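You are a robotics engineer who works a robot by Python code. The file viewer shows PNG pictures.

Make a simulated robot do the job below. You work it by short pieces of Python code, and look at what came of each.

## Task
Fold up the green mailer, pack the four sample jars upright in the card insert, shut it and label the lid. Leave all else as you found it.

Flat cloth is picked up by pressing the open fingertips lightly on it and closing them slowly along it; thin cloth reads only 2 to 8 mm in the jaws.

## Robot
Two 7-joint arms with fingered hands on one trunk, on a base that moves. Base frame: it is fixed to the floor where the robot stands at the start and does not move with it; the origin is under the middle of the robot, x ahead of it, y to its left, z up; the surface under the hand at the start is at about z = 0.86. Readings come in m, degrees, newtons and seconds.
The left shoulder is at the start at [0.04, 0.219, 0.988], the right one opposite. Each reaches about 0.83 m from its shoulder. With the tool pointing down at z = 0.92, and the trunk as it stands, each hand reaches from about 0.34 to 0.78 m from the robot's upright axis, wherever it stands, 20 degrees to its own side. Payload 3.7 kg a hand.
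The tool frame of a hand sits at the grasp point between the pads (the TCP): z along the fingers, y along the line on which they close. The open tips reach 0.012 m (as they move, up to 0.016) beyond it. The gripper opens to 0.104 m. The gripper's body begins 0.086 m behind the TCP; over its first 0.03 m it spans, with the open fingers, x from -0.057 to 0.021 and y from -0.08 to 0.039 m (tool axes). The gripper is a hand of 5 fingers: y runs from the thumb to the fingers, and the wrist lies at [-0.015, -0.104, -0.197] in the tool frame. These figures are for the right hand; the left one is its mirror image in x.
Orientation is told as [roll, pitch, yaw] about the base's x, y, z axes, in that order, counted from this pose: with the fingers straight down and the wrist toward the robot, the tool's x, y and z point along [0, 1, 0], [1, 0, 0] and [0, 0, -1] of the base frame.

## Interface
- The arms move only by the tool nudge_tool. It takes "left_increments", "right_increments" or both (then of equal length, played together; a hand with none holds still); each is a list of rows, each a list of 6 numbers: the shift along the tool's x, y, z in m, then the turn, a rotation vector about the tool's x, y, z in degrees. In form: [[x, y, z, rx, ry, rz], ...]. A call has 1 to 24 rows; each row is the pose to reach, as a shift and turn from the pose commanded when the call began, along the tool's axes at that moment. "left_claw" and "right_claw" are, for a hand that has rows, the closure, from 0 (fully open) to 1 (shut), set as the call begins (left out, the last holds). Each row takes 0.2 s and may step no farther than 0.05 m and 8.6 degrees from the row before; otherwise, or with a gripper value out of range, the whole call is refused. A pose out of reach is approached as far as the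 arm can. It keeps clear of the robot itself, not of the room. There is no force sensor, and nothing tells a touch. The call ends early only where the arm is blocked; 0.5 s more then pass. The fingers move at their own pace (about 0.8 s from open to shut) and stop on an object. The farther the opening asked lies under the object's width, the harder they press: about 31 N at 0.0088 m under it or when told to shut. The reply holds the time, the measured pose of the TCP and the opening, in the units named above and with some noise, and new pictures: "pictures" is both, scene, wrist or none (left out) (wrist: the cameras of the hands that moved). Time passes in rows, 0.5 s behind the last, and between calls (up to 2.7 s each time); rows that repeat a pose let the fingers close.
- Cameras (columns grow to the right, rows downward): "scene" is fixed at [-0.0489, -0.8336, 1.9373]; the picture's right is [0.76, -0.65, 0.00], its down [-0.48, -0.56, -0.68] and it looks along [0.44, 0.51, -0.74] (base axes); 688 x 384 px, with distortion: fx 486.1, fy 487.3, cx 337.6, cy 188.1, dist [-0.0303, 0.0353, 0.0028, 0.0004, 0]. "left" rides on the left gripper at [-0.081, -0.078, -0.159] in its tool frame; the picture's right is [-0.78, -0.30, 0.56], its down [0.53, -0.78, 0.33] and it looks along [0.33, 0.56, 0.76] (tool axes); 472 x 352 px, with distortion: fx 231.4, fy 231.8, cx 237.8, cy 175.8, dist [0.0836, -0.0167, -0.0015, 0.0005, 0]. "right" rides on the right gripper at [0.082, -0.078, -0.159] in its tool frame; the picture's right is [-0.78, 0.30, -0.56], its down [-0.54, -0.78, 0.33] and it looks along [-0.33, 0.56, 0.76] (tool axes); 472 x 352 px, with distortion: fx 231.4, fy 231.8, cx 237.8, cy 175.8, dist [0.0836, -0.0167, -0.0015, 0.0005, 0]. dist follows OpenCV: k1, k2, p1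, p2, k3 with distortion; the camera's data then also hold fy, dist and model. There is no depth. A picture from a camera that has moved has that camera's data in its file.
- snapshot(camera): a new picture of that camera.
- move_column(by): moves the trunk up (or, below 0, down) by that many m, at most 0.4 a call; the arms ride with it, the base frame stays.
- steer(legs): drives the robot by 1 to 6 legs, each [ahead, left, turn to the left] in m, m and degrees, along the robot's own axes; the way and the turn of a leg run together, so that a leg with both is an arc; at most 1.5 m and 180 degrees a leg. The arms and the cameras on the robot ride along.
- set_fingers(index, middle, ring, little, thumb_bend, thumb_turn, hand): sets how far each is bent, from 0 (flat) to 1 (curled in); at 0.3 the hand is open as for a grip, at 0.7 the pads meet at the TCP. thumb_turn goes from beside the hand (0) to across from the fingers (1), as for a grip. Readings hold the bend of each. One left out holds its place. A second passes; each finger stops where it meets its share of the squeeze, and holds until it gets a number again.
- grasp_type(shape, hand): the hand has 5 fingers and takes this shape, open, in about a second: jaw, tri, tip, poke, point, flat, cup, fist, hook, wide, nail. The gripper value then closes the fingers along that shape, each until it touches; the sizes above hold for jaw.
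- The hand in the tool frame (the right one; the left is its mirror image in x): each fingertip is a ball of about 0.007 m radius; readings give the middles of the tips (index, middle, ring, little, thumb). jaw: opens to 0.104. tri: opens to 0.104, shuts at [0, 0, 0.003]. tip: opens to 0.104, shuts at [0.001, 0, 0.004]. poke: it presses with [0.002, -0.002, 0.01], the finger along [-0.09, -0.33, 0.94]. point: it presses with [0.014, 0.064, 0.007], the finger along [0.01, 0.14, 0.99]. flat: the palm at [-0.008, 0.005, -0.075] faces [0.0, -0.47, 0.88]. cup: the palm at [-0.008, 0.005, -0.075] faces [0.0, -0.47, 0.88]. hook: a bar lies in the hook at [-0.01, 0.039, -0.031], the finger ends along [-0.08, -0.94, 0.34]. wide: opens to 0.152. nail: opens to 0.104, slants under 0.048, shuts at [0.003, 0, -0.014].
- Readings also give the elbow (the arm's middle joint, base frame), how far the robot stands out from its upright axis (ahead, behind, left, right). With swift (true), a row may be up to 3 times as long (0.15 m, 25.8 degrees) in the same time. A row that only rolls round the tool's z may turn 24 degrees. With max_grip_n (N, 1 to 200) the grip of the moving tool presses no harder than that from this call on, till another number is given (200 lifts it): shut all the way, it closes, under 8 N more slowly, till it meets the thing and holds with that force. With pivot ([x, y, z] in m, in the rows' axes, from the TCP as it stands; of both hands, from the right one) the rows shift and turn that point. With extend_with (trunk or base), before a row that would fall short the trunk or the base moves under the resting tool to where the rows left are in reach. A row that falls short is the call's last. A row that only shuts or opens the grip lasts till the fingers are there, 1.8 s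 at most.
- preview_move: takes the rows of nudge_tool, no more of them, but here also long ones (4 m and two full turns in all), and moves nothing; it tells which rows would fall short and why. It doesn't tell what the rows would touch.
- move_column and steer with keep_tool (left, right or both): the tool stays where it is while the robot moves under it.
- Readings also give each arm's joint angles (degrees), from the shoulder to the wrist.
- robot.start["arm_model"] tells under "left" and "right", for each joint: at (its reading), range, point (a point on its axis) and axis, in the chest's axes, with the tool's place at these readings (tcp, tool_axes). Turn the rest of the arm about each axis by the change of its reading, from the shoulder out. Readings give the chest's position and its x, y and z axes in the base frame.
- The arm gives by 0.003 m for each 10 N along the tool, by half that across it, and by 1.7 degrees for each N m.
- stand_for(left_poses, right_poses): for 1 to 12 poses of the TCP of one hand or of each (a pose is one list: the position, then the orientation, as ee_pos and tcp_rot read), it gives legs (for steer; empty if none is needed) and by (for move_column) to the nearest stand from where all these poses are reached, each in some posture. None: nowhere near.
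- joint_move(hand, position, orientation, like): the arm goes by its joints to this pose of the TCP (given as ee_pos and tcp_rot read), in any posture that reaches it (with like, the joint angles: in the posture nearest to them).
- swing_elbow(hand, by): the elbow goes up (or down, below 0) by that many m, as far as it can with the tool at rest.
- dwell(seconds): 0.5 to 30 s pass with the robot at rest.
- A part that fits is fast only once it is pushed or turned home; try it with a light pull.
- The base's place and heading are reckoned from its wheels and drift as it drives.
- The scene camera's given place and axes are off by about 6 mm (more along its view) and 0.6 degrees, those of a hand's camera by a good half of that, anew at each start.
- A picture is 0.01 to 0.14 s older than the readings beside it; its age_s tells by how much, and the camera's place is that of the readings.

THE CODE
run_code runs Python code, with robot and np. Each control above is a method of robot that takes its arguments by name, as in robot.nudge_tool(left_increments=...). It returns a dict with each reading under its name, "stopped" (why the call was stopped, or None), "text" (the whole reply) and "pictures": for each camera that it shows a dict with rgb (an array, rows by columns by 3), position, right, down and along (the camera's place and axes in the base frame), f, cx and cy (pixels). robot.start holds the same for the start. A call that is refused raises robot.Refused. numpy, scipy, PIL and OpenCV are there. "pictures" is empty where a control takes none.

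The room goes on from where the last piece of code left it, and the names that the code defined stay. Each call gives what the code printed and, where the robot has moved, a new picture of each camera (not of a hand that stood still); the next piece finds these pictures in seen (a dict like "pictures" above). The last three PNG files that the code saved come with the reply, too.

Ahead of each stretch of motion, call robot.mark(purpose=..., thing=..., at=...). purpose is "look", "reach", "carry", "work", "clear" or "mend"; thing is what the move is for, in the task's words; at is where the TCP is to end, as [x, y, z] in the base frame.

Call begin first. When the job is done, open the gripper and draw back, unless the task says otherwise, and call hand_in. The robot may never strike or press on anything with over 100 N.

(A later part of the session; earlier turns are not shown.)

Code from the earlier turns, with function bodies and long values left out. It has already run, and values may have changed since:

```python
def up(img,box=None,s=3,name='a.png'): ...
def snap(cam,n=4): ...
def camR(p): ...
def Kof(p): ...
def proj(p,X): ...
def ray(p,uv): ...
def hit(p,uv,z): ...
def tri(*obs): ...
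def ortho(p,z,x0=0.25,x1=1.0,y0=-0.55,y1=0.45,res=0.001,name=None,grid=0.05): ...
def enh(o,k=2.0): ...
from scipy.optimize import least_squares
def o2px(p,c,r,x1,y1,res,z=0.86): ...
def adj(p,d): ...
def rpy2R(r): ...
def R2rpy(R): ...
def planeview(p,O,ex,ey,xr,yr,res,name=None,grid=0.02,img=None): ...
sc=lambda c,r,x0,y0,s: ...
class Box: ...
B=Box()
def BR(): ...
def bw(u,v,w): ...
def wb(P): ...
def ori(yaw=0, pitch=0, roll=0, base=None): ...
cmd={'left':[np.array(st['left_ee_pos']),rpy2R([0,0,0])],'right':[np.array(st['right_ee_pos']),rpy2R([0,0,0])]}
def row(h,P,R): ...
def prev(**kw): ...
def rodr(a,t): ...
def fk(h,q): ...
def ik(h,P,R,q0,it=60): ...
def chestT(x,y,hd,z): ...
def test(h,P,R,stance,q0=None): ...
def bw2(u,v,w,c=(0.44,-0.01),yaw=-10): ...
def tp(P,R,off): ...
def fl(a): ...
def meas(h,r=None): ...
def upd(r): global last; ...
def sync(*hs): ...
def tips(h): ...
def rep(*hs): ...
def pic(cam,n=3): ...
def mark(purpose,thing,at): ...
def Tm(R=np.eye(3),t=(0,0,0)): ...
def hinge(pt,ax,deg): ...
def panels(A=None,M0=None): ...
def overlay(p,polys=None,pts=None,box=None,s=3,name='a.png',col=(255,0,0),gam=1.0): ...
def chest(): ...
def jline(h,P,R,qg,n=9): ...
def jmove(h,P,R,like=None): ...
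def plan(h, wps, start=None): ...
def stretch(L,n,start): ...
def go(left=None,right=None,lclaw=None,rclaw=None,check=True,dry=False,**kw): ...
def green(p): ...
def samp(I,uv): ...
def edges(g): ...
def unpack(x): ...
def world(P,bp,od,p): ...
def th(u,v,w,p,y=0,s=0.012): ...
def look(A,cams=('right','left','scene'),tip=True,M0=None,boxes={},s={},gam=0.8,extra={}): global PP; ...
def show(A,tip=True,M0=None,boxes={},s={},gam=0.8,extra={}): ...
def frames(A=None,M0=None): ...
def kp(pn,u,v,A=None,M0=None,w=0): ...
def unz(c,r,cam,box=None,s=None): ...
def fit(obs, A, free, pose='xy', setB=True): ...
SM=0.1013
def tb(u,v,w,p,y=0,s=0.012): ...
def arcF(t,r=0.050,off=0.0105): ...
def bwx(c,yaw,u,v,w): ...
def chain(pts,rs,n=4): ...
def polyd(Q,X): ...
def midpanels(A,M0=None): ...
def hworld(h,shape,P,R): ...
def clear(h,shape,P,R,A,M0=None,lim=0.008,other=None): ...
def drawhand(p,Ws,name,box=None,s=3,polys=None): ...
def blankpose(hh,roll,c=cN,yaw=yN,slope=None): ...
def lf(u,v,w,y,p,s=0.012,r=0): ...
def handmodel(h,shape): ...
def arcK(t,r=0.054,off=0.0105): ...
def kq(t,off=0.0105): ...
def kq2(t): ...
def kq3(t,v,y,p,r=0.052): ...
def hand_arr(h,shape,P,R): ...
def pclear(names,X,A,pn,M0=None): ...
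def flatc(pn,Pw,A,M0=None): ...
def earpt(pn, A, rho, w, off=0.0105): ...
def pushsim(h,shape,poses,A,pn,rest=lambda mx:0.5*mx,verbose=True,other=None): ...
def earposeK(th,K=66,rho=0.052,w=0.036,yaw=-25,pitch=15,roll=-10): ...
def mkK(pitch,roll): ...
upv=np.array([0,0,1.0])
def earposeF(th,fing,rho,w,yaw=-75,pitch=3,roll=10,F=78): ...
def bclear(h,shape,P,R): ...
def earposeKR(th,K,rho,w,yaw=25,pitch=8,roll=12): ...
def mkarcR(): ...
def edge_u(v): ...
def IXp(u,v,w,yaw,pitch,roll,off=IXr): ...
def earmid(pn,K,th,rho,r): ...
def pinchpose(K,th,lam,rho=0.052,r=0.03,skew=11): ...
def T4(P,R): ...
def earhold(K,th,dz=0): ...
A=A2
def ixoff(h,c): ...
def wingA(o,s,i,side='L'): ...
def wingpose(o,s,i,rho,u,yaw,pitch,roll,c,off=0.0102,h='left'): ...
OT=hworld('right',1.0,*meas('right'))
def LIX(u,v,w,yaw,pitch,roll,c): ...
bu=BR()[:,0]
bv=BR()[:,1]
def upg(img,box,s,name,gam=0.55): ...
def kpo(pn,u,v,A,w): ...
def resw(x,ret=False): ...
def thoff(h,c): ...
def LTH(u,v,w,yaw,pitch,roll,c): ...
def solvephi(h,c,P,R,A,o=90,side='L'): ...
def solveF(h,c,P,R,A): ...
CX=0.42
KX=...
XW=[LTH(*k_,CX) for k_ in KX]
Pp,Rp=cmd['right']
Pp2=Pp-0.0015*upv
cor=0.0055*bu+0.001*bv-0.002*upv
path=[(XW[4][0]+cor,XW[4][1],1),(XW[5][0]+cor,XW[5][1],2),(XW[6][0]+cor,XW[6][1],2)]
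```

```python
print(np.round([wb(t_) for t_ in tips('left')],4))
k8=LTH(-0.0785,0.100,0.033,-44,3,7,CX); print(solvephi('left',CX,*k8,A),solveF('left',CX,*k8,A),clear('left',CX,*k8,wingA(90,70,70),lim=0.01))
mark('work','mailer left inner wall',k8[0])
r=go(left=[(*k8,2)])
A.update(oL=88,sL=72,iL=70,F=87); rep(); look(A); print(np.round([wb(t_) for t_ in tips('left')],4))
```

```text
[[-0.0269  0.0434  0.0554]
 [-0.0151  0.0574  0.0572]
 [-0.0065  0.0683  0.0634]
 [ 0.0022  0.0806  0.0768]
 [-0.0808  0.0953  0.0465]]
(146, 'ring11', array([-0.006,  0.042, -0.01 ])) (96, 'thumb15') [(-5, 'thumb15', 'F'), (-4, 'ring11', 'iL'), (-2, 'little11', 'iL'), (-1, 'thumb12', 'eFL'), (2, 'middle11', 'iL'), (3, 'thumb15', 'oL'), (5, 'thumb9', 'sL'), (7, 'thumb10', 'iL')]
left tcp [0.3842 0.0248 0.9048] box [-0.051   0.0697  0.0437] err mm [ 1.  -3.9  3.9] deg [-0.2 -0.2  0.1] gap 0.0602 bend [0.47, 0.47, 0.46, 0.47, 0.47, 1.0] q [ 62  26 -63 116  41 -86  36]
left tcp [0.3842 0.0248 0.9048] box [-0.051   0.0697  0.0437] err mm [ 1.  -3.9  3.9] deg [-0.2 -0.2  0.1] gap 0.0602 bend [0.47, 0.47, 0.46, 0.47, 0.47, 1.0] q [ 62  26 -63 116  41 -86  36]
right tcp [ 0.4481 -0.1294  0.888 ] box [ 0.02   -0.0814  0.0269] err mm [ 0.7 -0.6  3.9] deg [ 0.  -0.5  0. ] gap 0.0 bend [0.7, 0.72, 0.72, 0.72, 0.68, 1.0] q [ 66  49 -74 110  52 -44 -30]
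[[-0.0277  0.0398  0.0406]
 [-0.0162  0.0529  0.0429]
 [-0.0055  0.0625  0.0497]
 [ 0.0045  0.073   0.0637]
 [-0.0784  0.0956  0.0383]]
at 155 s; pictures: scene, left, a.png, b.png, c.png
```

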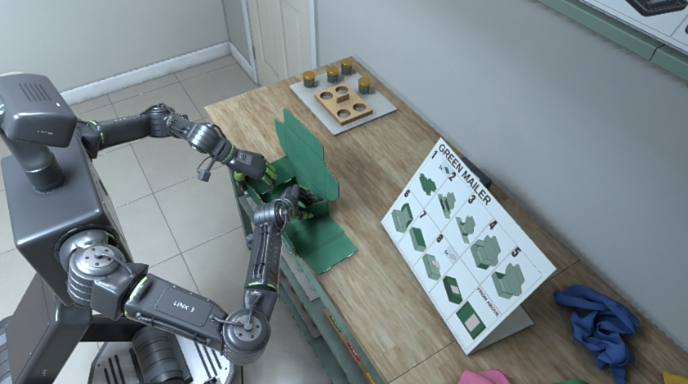

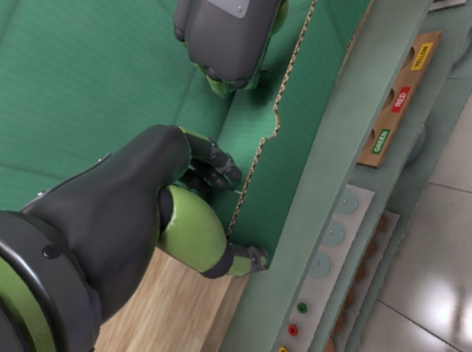

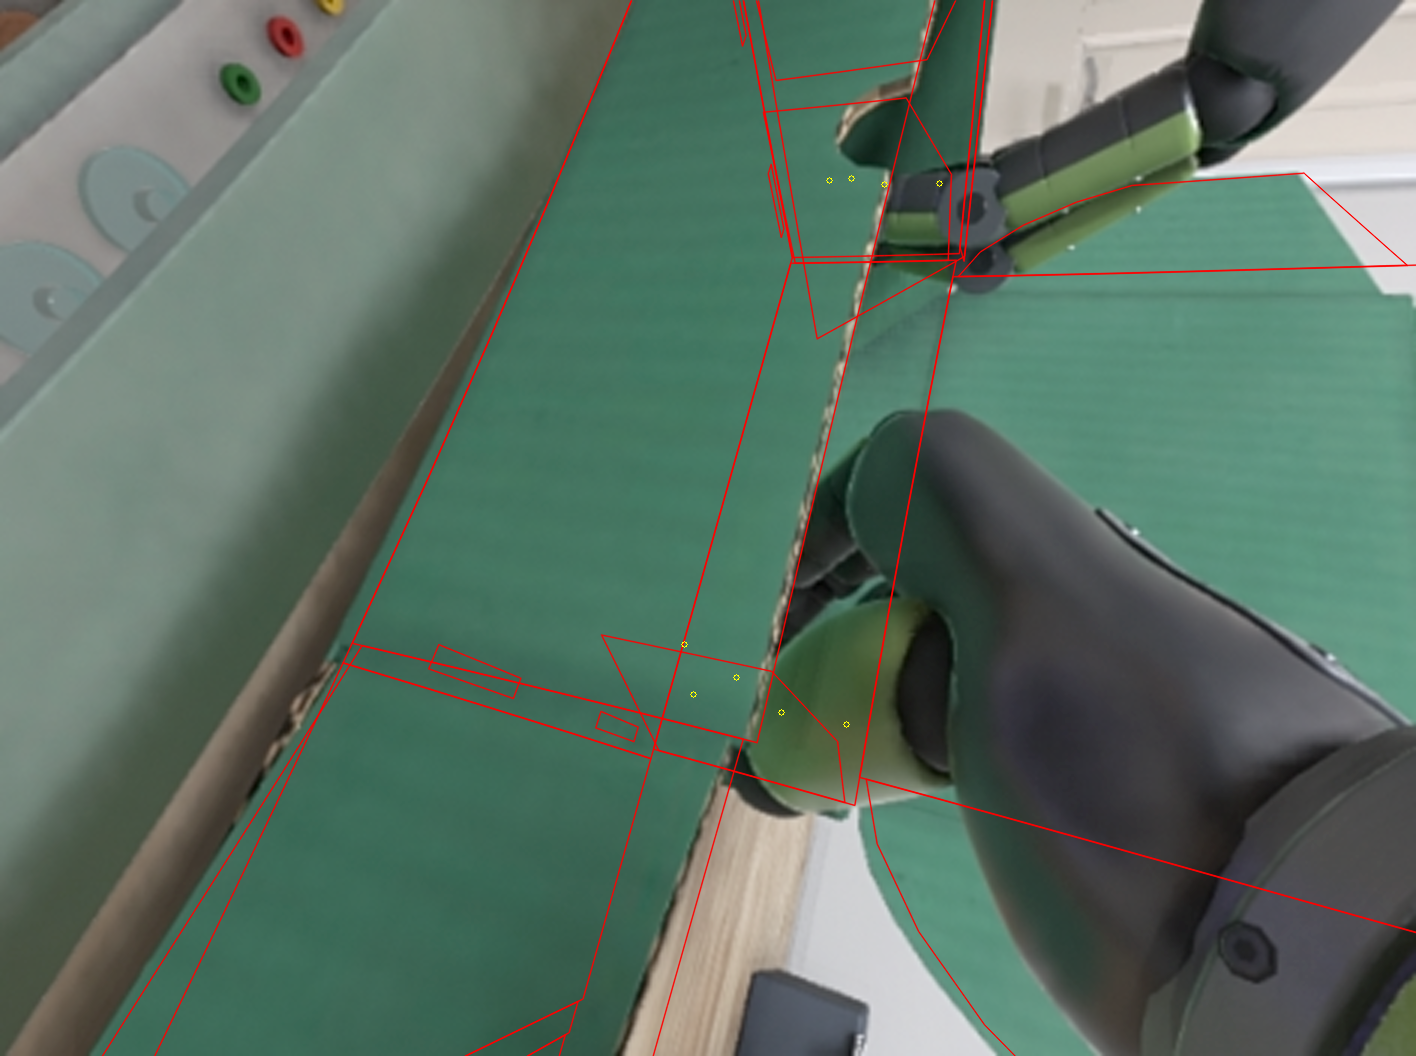

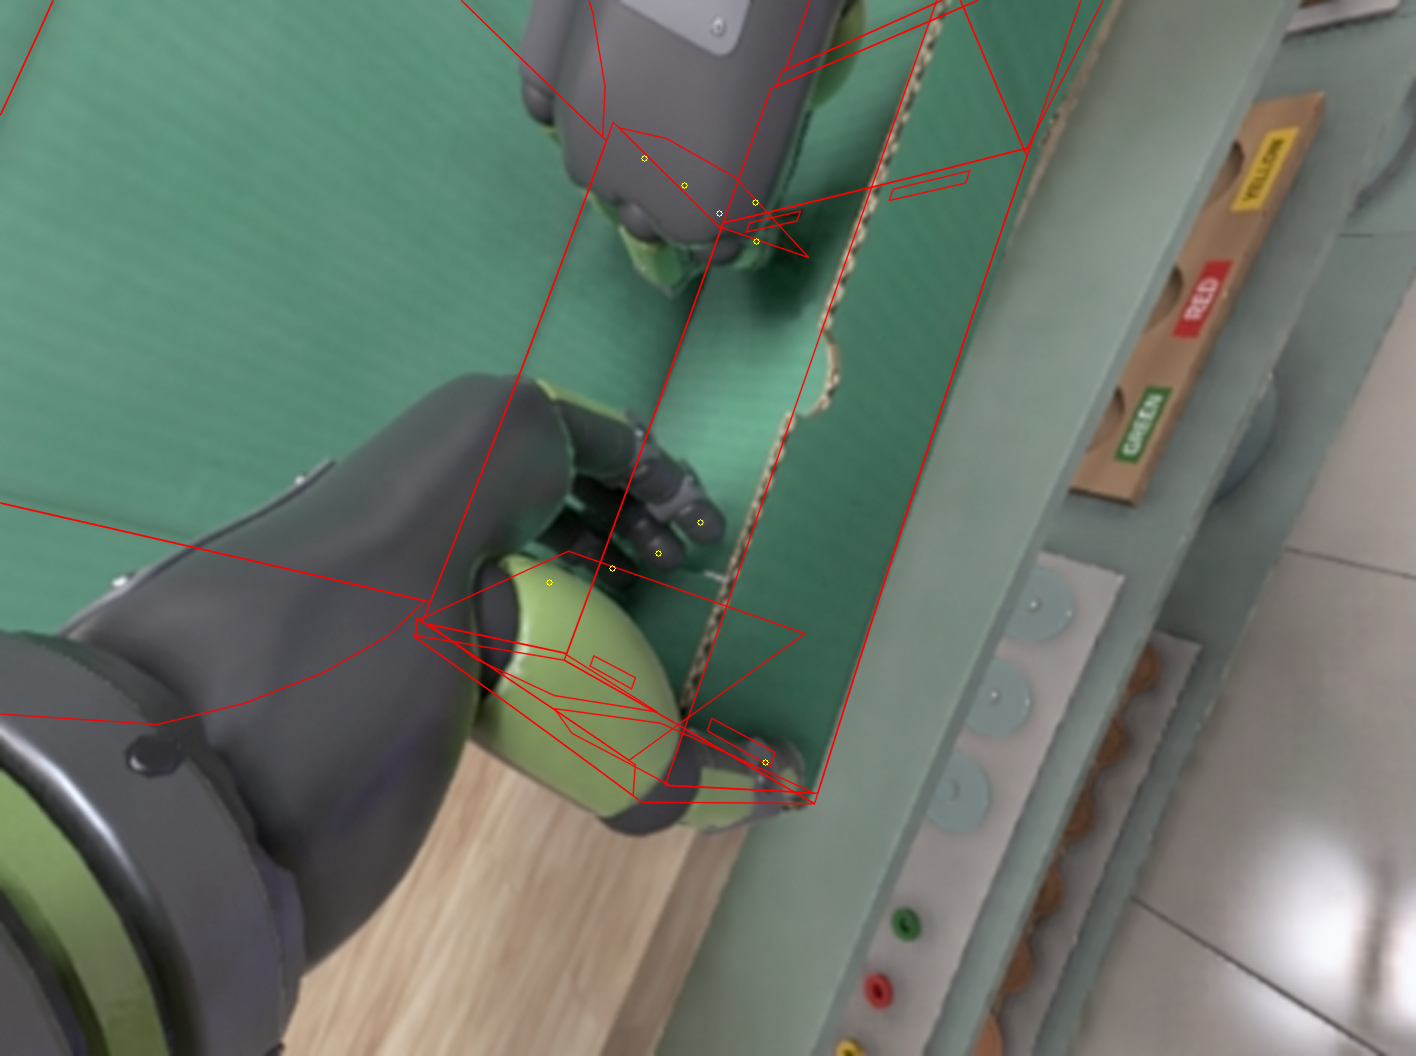

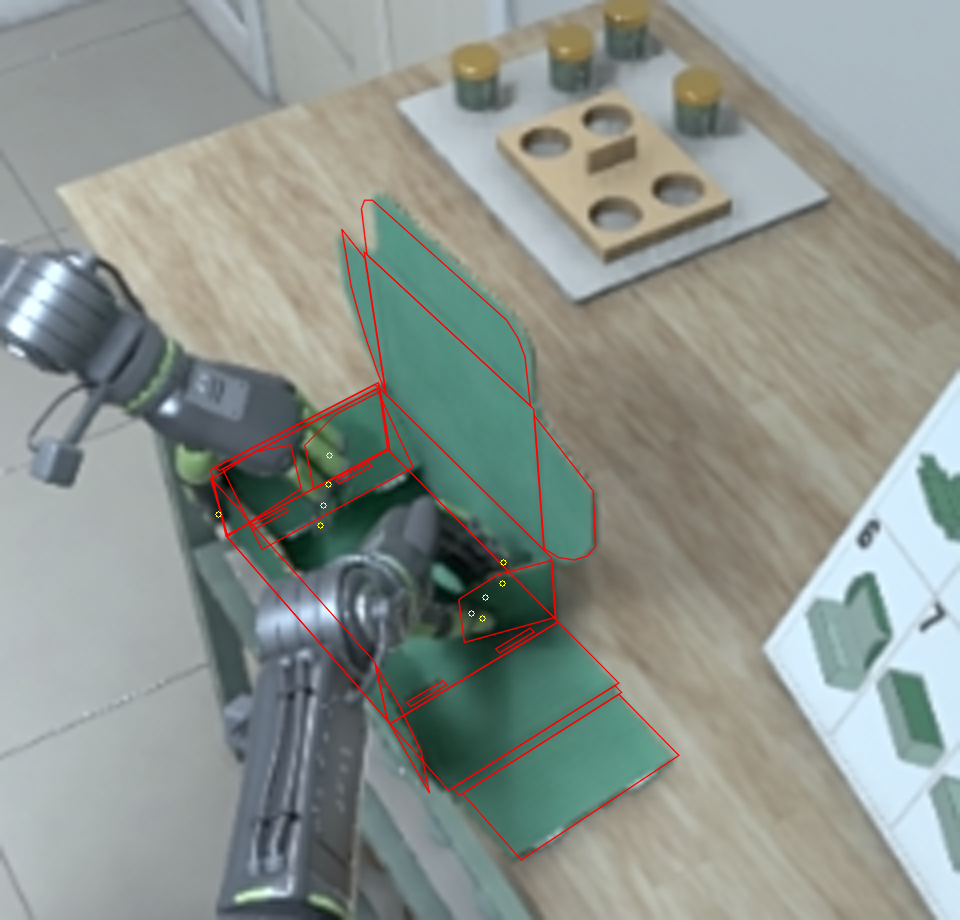

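```python
cor=0.003*bv-0.003*upv
KY=[(-0.084,0.111,0.039,-55,3,6,CX),(-0.081,0.127,0.040,-68,3,4,CX),(-0.058,0.130,0.041,-73,3,3,CX)]
YW=[LTH(*k_) for k_ in KY]
for p_ in YW: print(np.round(wb(p_[0]),3),solvephi('left',CX,*p_,A),[c for c in clear('left',CX,*p_,dict(wingA(90,70,70),F=80),lim=0.012) if c[2]!='iL'])
CY=0.62
KZ=[(-0.036,0.123,0.038,-82,1,2,CY),(-0.014,0.121,0.036,-88,0,1,CY)]
ZW=[LTH(*k_) for k_ in KZ]
for p_ in ZW: print(np.round(wb(p_[0]),3),solvephi('left',CY,*p_,A),[c for c in clear('left',CY,*p_,dict(wingA(90,75,75),F=80),lim=0.012) if c[2]!='iL'])
mark('reach','mailer left side wall (pinch)',YW[-1][0])
r=go(left=[(P_+cor,R_,2) for P_,R_ in YW])
A.update(oL=88,sL=70,iL=70,F=78); rep(); look(A); print(np.round([wb(t_) for t_ in tips('left')],4))
```

```text
[-0.063  0.08   0.046] (139, 'ring11', array([-0.019,  0.041, -0.01 ])) [(-4, 'thumb11', 'eFL'), (-3, 'thumb11', 'F'), (4, 'thumb15', 'oL'), (10, 'thumb10', 'sL')]
[-0.067  0.092  0.047] (141, 'ring11', array([-0.027,  0.038, -0.01 ])) [(11, 'thumb15', 'oL'), (12, 'thumb11', 'eFL')]
[-0.047  0.094  0.048] (139, 'ring11', array([-0.01 ,  0.039, -0.01 ])) [(12, 'thumb11', 'oL')]
[-0.032  0.096  0.044] (153, 'ring11', array([-0.001,  0.037, -0.01 ])) [(5, 'thumb15', 'eFL'), (5, 'thumb15', 'oL'), (9, 'thumb10', 'sL')]
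[-0.013  0.094  0.041] (151, 'middle11', array([-0.001,  0.047, -0.01 ])) [(2, 'thumb15', 'eFL'), (3, 'thumb15', 'oL'), (7, 'thumb10', 'sL')]
left tcp [0.3896 0.0499 0.9074] box [-0.0467  0.095   0.0463] err mm [ 0.6 -2.1  1.5] deg [-0.1 -0.2  0.2] gap 0.0597 bend [0.47, 0.46, 0.47, 0.47, 0.47, 0.99] q [ 62  35 -57 109  71 -71  -3]
left tcp [0.3896 0.0499 0.9074] box [-0.0467  0.095   0.0463] err mm [ 0.6 -2.1  1.5] deg [-0.1 -0.2  0.2] gap 0.0597 bend [0.47, 0.46, 0.47, 0.47, 0.47, 0.99] q [ 62  35 -57 109  71 -71  -3]
right tcp [ 0.4482 -0.1294  0.888 ] box [ 0.0201 -0.0814  0.0269] err mm [ 0.8 -0.6  3.9] deg [ 0.  -0.5 -0.1] gap 0.0 bend [0.7, 0.72, 0.72, 0.72, 0.68, 1.0] q [ 66  49 -74 110  52 -44 -30]
[[-0.0412  0.0575  0.0435]
 [-0.0256  0.0616  0.0453]
 [-0.0101  0.0667  0.0505]
 [ 0.004   0.0696  0.0631]
 [-0.0584  0.1309  0.0409]]
at 158 s; pictures: scene, left, a.png, b.png, c.png
```

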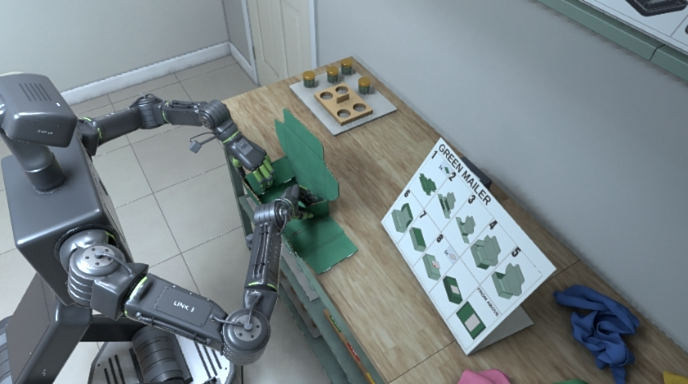

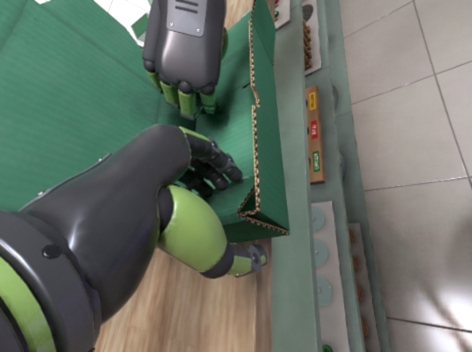

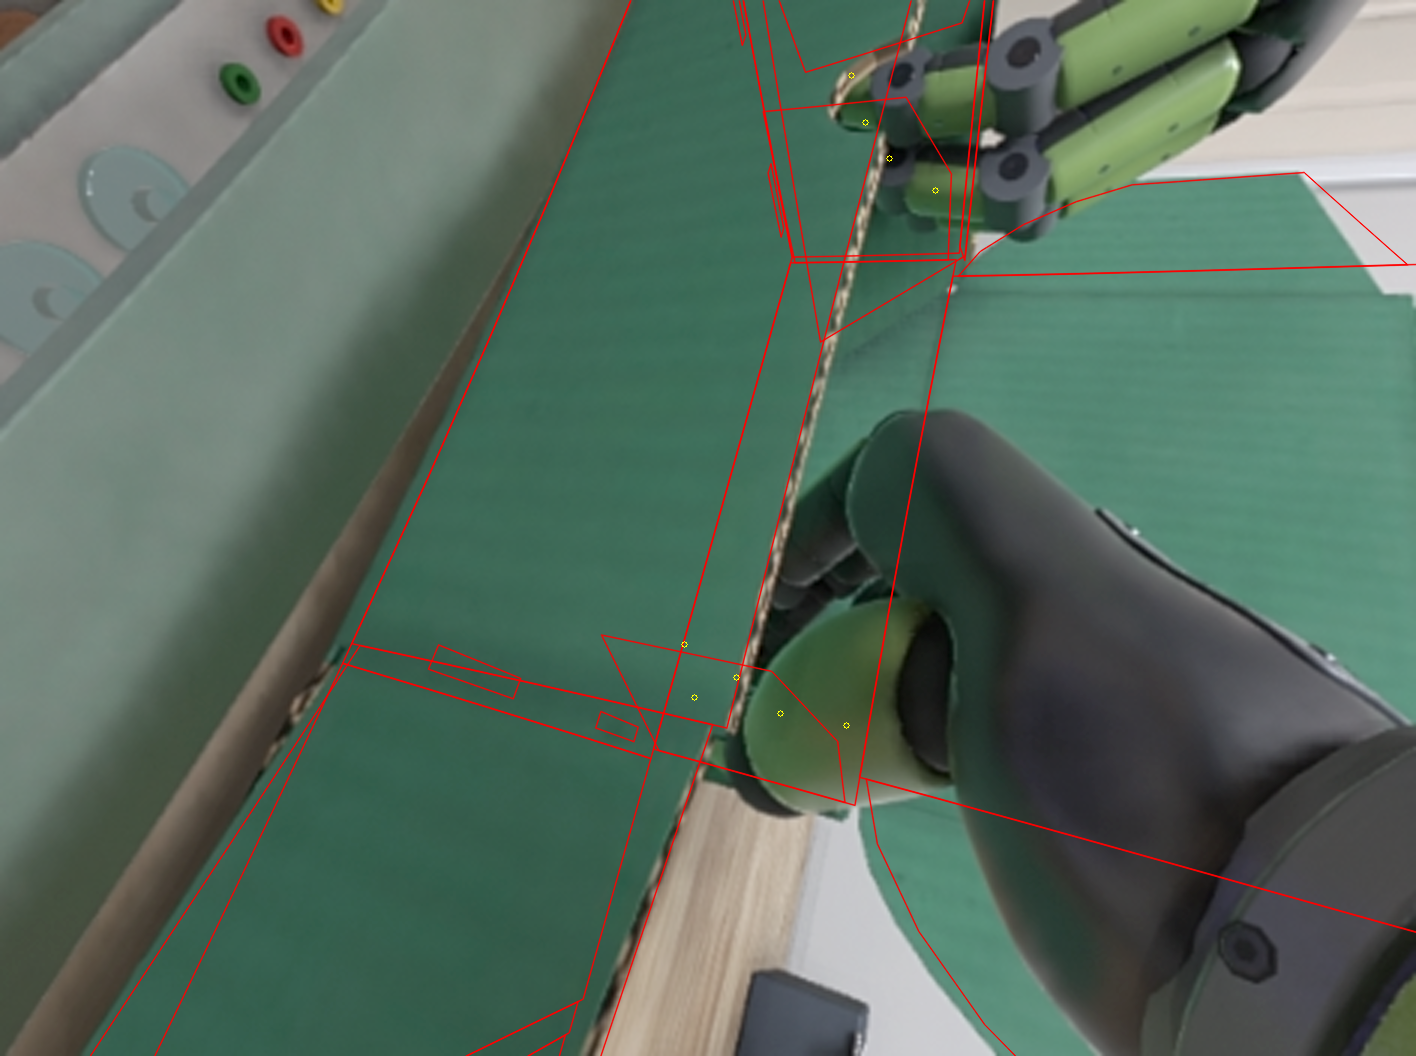

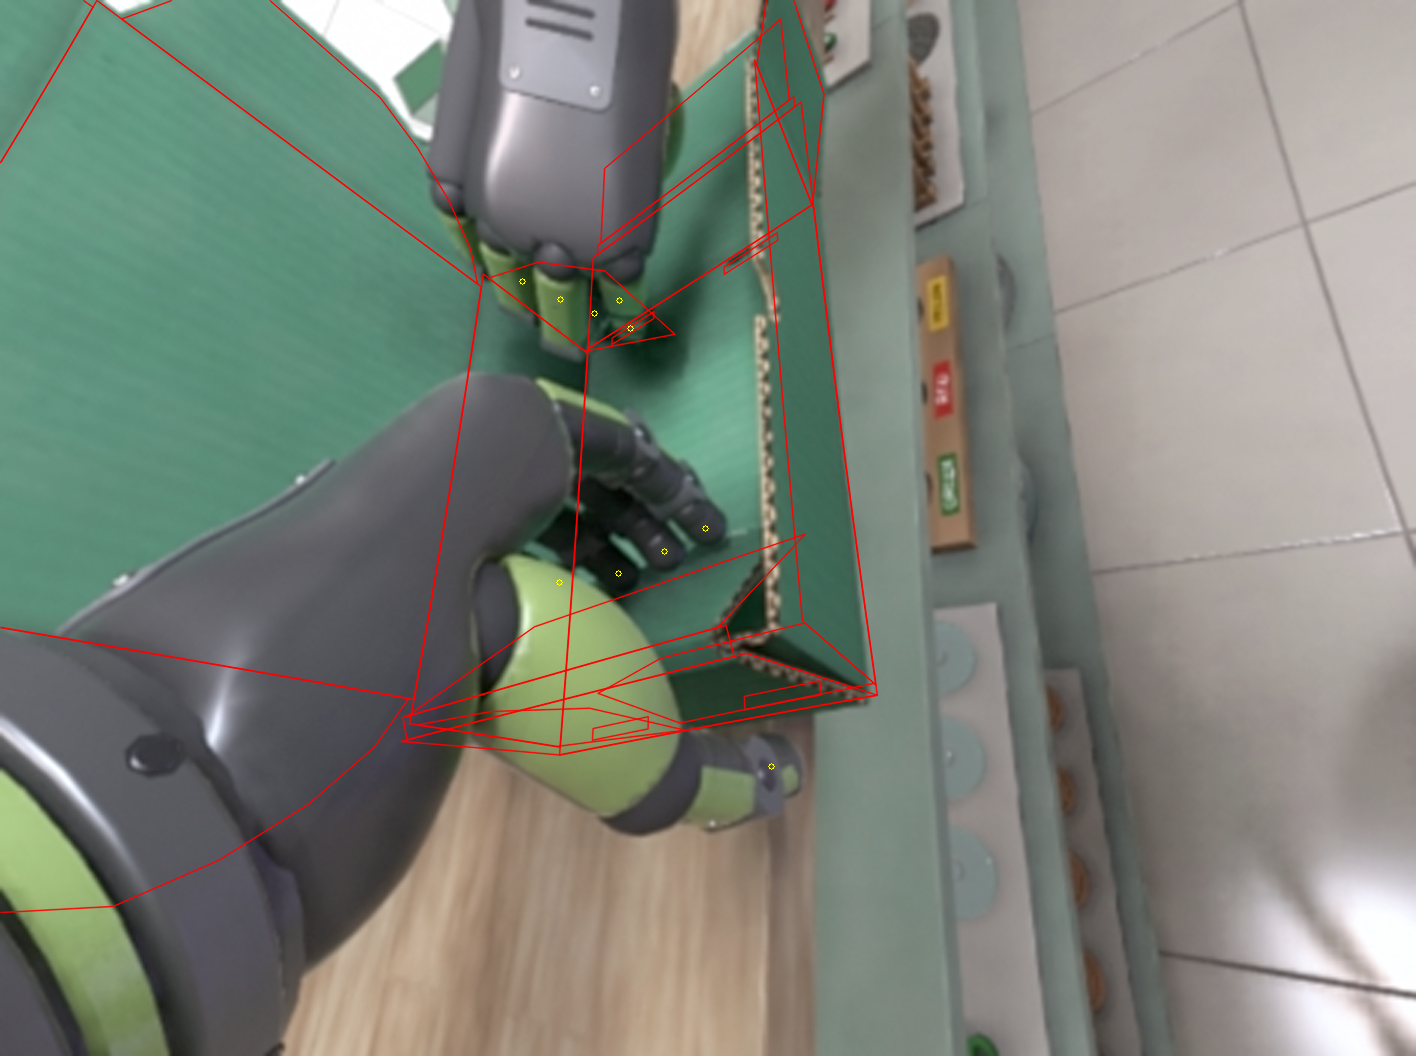

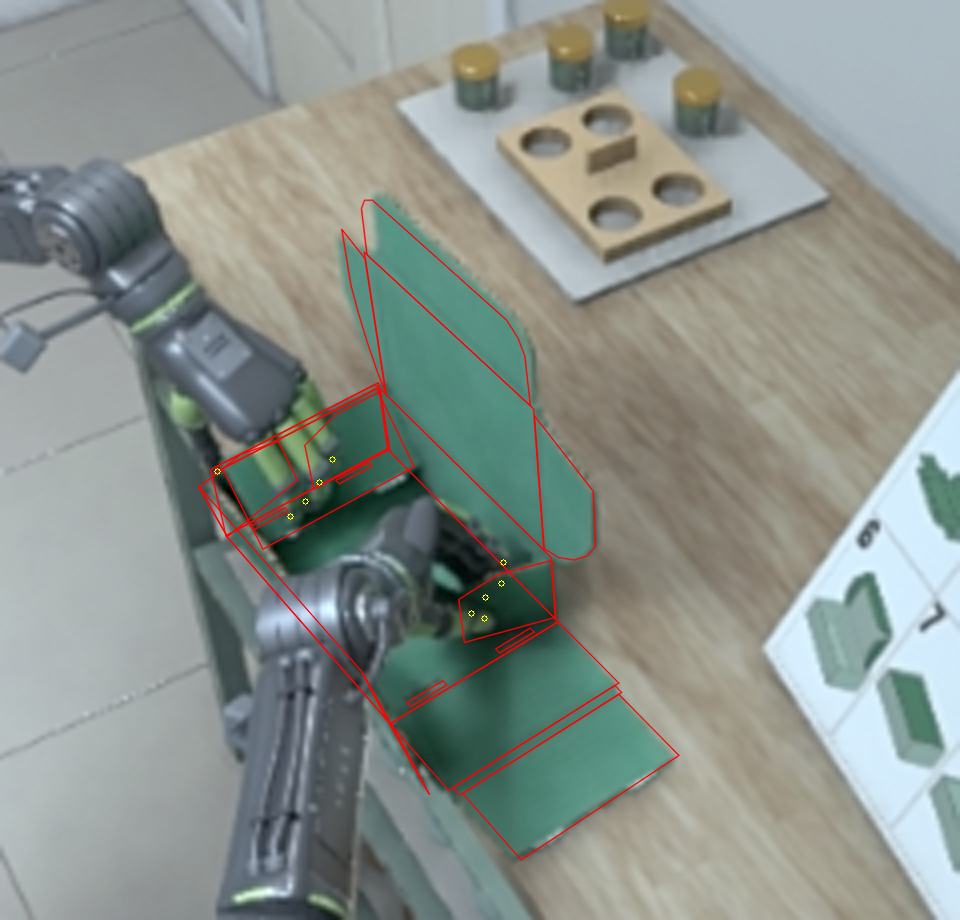

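```python
cor=0.002*bv-0.002*upv+0.002*bu
mark('work','mailer left inner wall (press out against the ears)',ZW[-1][0])
r=go(left=[(P_+cor,R_,2) for P_,R_ in ZW],lclaw=CY)
A.update(oL=90,sL=76,iL=76,F=81); rep(); look(A); print(np.round([wb(t_) for t_ in tips('left')],4))
```

```text
left tcp [0.4254 0.0476 0.9009] box [-0.0109  0.0944  0.0398] err mm [ 0.3 -1.5  0.6] deg [ 0.1 -0.1 -0.2] gap 0.0446 bend [0.55, 0.49, 0.49, 0.55, 0.55, 1.0] q [ 66  28 -57  89  85 -76 -29]
left tcp [0.4254 0.0476 0.9009] box [-0.0109  0.0944  0.0398] err mm [ 0.3 -1.5  0.6] deg [ 0.1 -0.1 -0.2] gap 0.0446 bend [0.55, 0.49, 0.49, 0.55, 0.55, 1.0] q [ 66  28 -57  89  85 -76 -29]
right tcp [ 0.4482 -0.1297  0.888 ] box [ 0.0201 -0.0817  0.0269] err mm [ 0.8 -0.9  3.9] deg [ 0.  -0.5 -0.1] gap 0.0 bend [0.7, 0.72, 0.72, 0.72, 0.68, 1.0] q [ 66  49 -73 110  52 -44 -30]
[[-0.0155  0.0676  0.0374]
 [ 0.0009  0.0606  0.0358]
 [ 0.017   0.0597  0.0403]
 [ 0.0326  0.0662  0.0521]
 [-0.0126  0.1193  0.0376]]
at 159 s; pictures: scene, left, a.png, b.png, c.png
```

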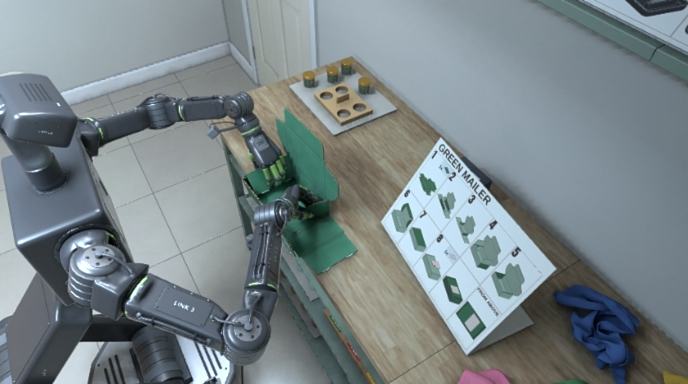

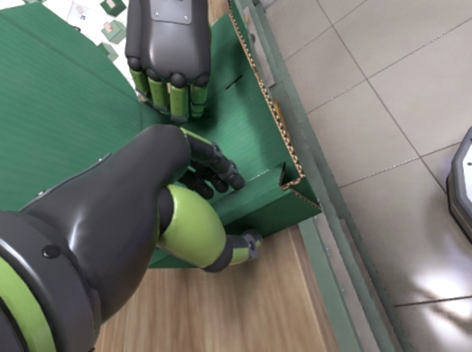

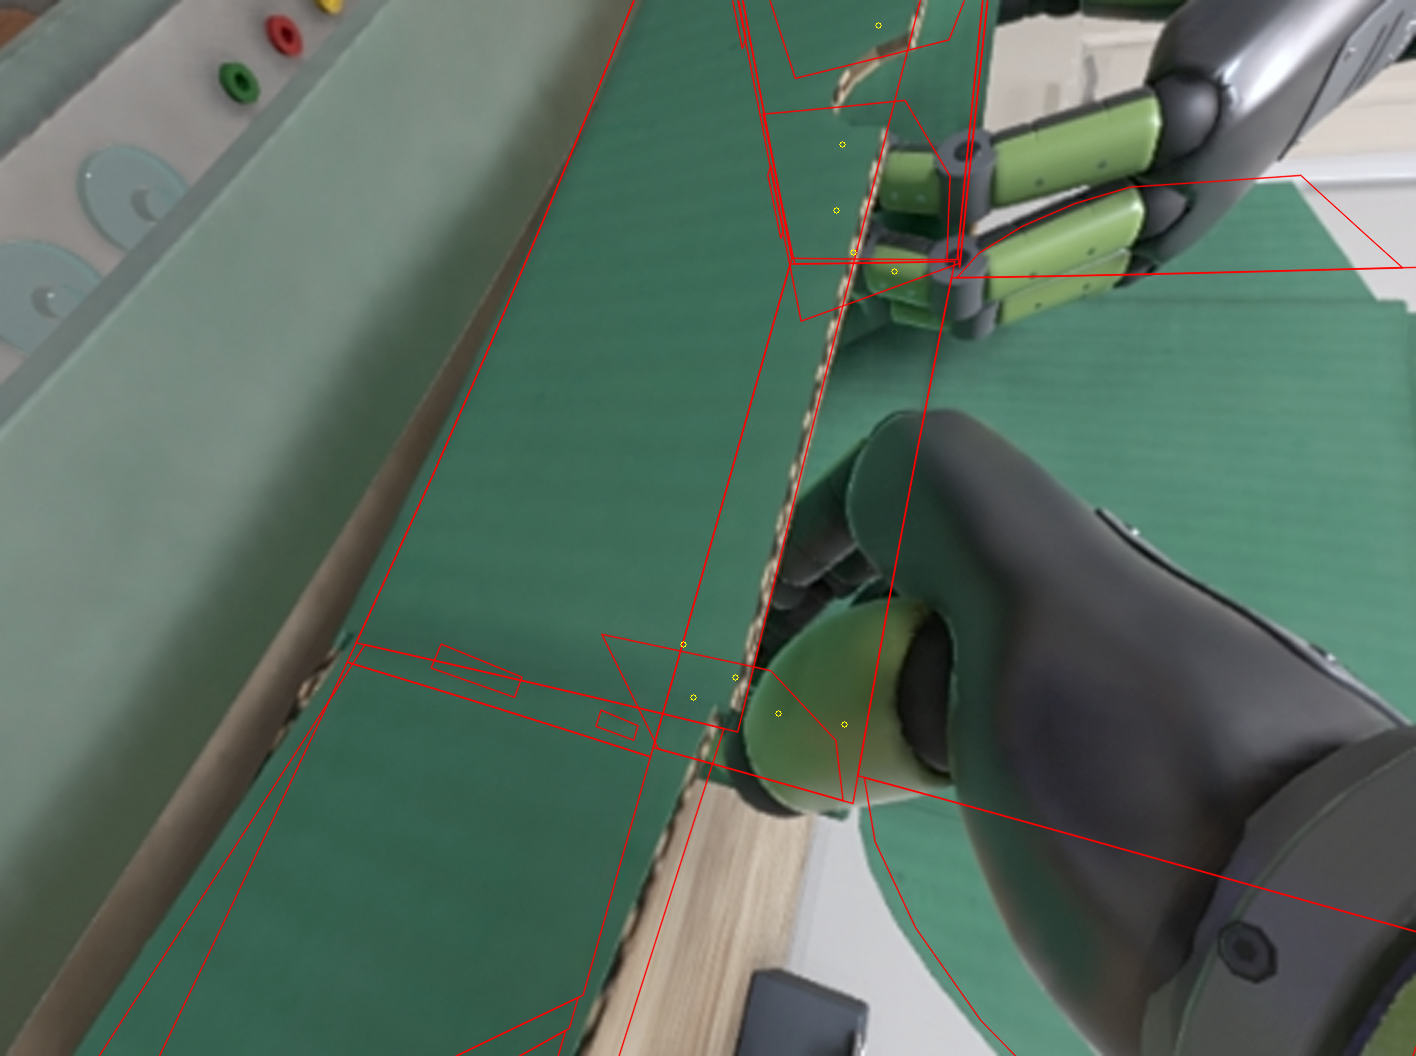

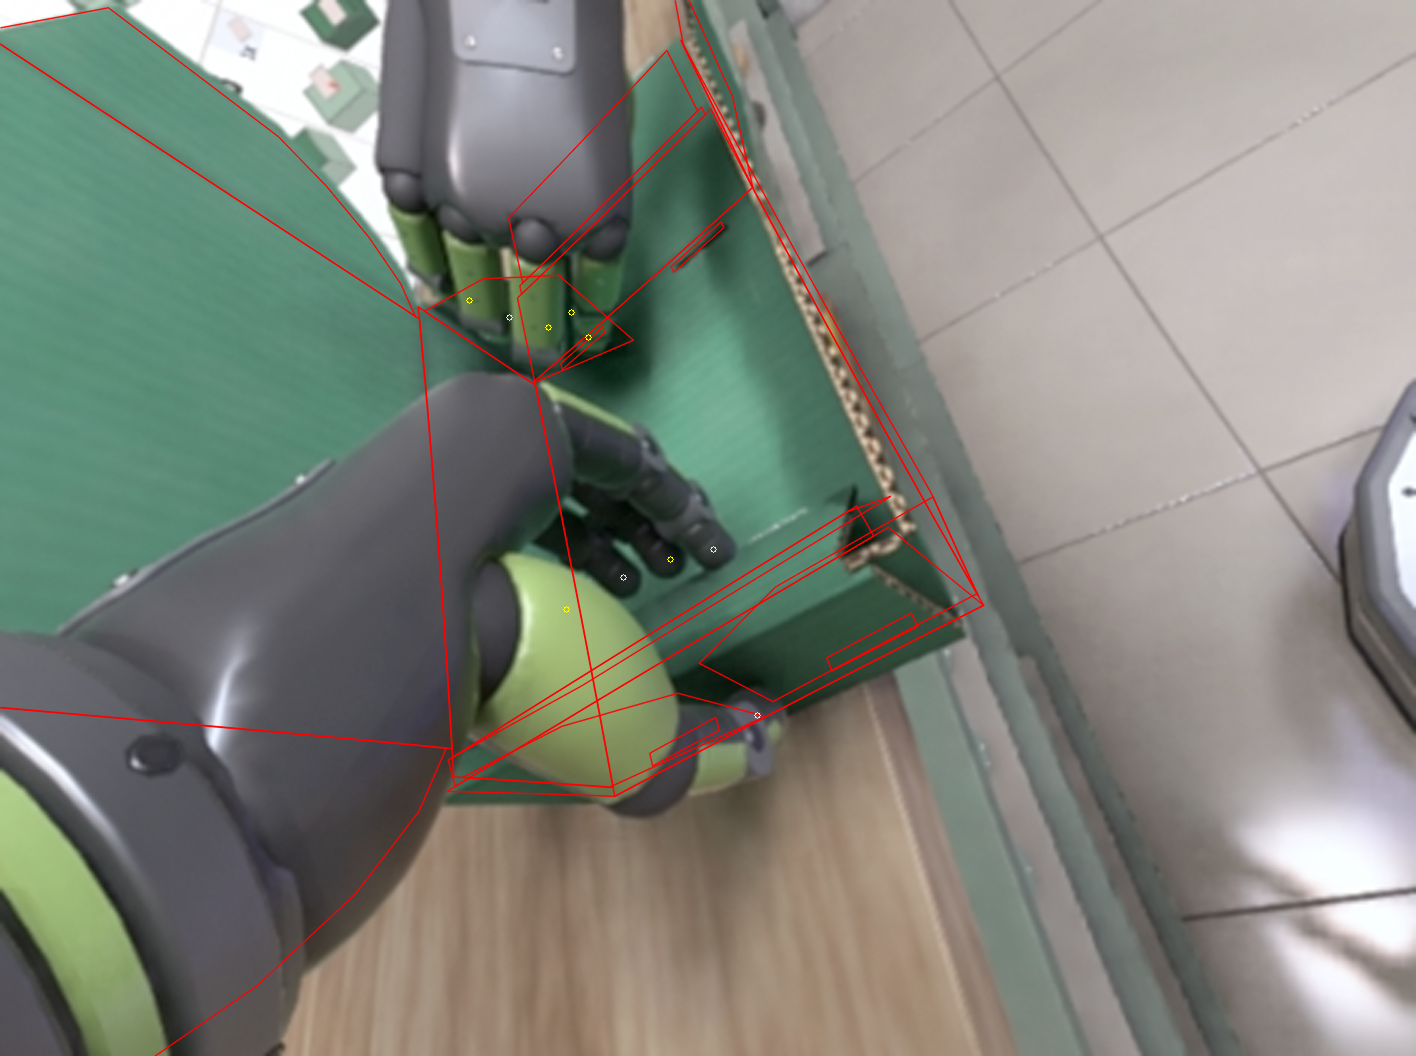

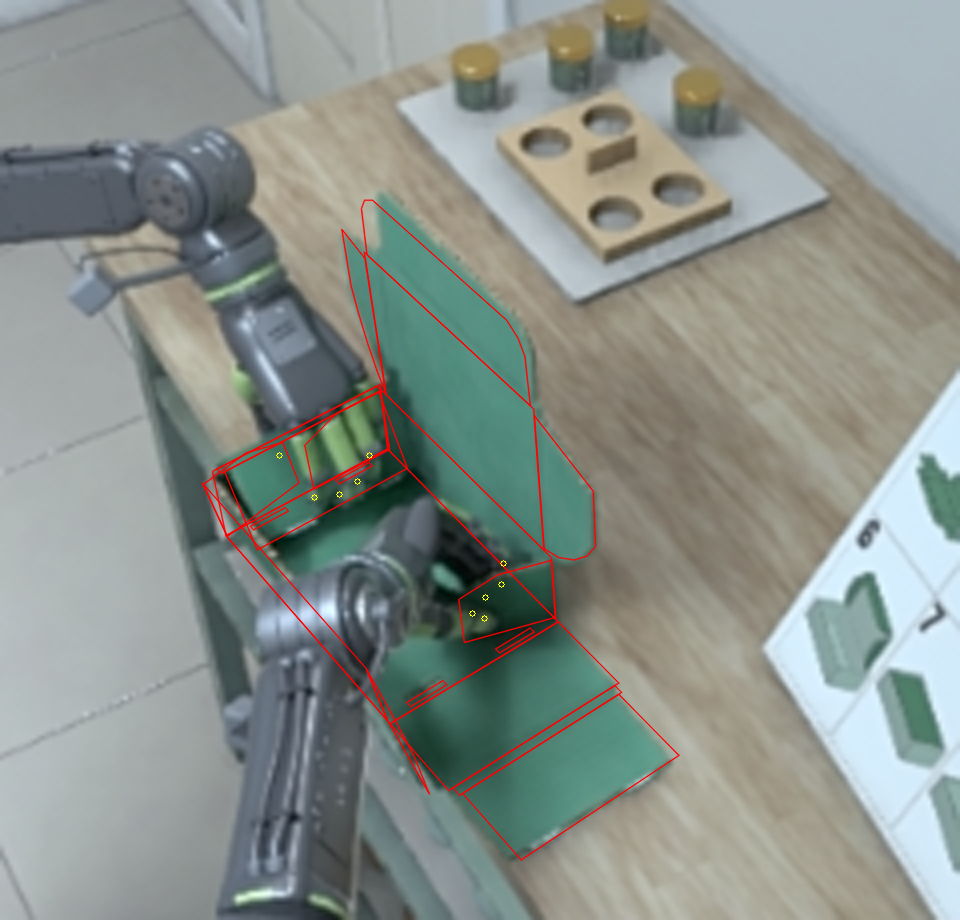

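```python
def fit2(pts,A,free,x0=None,setB=True,pose=True,verbose=True):
    # pts: cam,panel,u,v,w,(c,r)[,(box,s)]
    global bu,bv
    c0=B.c.copy(); y0=B.yaw
    def rs(x):
        B.c=c0+np.array([x[0],x[1],0])*(1 if pose else 0); B.yaw=y0+x[2]*(1 if pose else 0)
        A2=dict(A); A2.update(dict(zip(free,x[3:]))); o=[]
        for p_ in pts:
            cam,pn,u_,v_,w_,px=p_[:6]; bs=p_[6] if len(p_)>6 else (None,None)
            o+=list(np.ravel(proj(PP[cam],kp(pn,u_,v_,A2,w=w_)))-np.array(unz(px[0],px[1],cam,*bs)))
        return np.r_[o,x[:2]*10,x[2]*0.01]
    s_=least_squares(rs,[0,0,0]+[A[k_] for k_ in free],loss='soft_l1',x_scale=[.001,.001,.3]+[1]*len(free))
    f_=rs(s_.x); A2=dict(A); A2.update(dict(zip(free,s_.x[3:])))
    if not setB: B.c=c0; B.yaw=y0
    bu=BR()[:,0]; bv=BR()[:,1]
    if verbose: print('d',np.round(s_.x[:2]*1000,1),round(s_.x[2],2),{k_:round(A2[k_],1) for k_ in free},'res',np.round(np.linalg.norm(f_[:-3].reshape(-1,2),axis=1),1),'B',np.round(B.c,4),round(B.yaw,2))
    return A2
pts=[('left','oL',-0.0715,0.1077,-0.003,(966,635)),('left','oL',0.0715,0.1762,-0.003,(441,803)),('left','oL',-0.0715,0.1762,-0.003,(871,570)),('left','base',-0.052,-SM,0,(725,225)),('left','base',-0.023,-SM,0,(674,268)),('left','F',-0.1383,0.1046,-0.0015,(906,528)),('left','iR',-0.0667,-0.248,0,(668,50)),
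     ('left','iL',-0.052,0.251,-0.003,(807,511)),('left','iL',-0.023,0.251,-0.003,(749,540)),('scene','iR',0.0667,-0.248,0,(676,755)),('scene','iR',-0.0667,-0.248,0,(520,857)),('right','F',-0.1383,-0.011,-0.0015,(885,130)),('right','base',-0.0715,-0.1077,0,(352,635))]
A=fit2(pts,A,['F','oL','iL'])
print(np.round([wb(t_) for t_ in tips('left')],4),np.round(wb(meas('left')[0]),4))
```

```text
d [3.1 0.9] -2.1 {'F': np.float64(82.4), 'oL': np.float64(90.2), 'iL': np.float64(67.6)} res [1.7 3.6 0.5 1.4 1.1 1.  4.2 5.7 1.8 1.3 3.1 2.1 1. ] B [ 0.435  -0.0463  0.8611] -4.77
[[-0.021   0.0659  0.0374]
 [-0.0043  0.0595  0.0358]
 [ 0.0118  0.0592  0.0403]
 [ 0.0271  0.0662  0.0521]
 [-0.02    0.1177  0.0376]] [-0.0174  0.0928  0.0398]
at 159 s; pictures: none, as the robot has not moved
```

```python
Rpin=ori(-90,0,1)
Pa=bw(-0.014,0.1015,0.037); Pb=bw(-0.014,0.1050,0.034); 
print(clear('left',0.88,Pb,Rpin,wingA(90,90,90),lim=0.008))
mark('work','mailer left inner wall (press out against the ears)',Pb)
r=go(left=[(Pa,Rpin,2),(Pb,Rpin,2),(Pb,Rpin,3)],lclaw=1.0,max_grip_n=20)
A.update(oL=90,sL=88,iL=90); rep(); look(A); print(np.round([wb(t_) for t_ in tips('left')],4)); print(r['text'][:600])
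```

```text
[(-3, 'index11', 'iL'), (-3, 'little11', 'iL'), (-3, 'middle11', 'iL'), (-3, 'ring11', 'iL'), (0, 'thumb15', 'eFL'), (0, 'thumb15', 'oL'), (7, 'little11', 'eKL'), (7, 'ring11', 'eKL'), (8, 'index11', 'oL'), (8, 'little11', 'oL'), (8, 'middle11', 'oL'), (8, 'ring11', 'oL')]
left tcp [0.4306 0.0538 0.8974] box [-0.0127  0.0994  0.0363] err mm [ 1.3 -5.6  2.3] deg [-0.5 -0.4 -0. ] gap 0.0395 bend [0.54, 0.52, 0.51, 0.58, 0.58, 1.0] q [ 66  29 -57  87  88 -77 -36]
left tcp [0.4306 0.0538 0.8974] box [-0.0127  0.0994  0.0363] err mm [ 1.3 -5.6  2.3] deg [-0.5 -0.4 -0. ] gap 0.0395 bend [0.54, 0.52, 0.51, 0.58, 0.58, 1.0] q [ 66  29 -57  87  88 -77 -36]
right tcp [ 0.4478 -0.1297  0.8879] box [ 0.0197 -0.082   0.0268] err mm [ 0.4 -0.9  3.8] deg [ 0.1 -0.6  0.2] gap 0.0 bend [0.7, 0.72, 0.72, 0.72, 0.68, 1.0] q [ 66  49 -74 110  52 -44 -30]
[[-0.0185  0.0714  0.0335]
 [-0.0028  0.0682  0.0344]
 [ 0.0146  0.0675  0.0371]
 [ 0.0287  0.0734  0.05  ]
 [-0.0135  0.12    0.0348]]
Traceback (most recent call last):
  File "code101", line 6, in <module>
    A.update(oL=90,sL=88,iL=90); rep(); look(A); print(np.round([wb(t_) for t_ in tips('left')],4)); print(r['text'][:600])
                                                                                                           ~^^^^^^^^
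TypeError: 'NoneType' object is not subscriptable
at 162 s; pictures: scene, left, a.png, b.png, c.png
```

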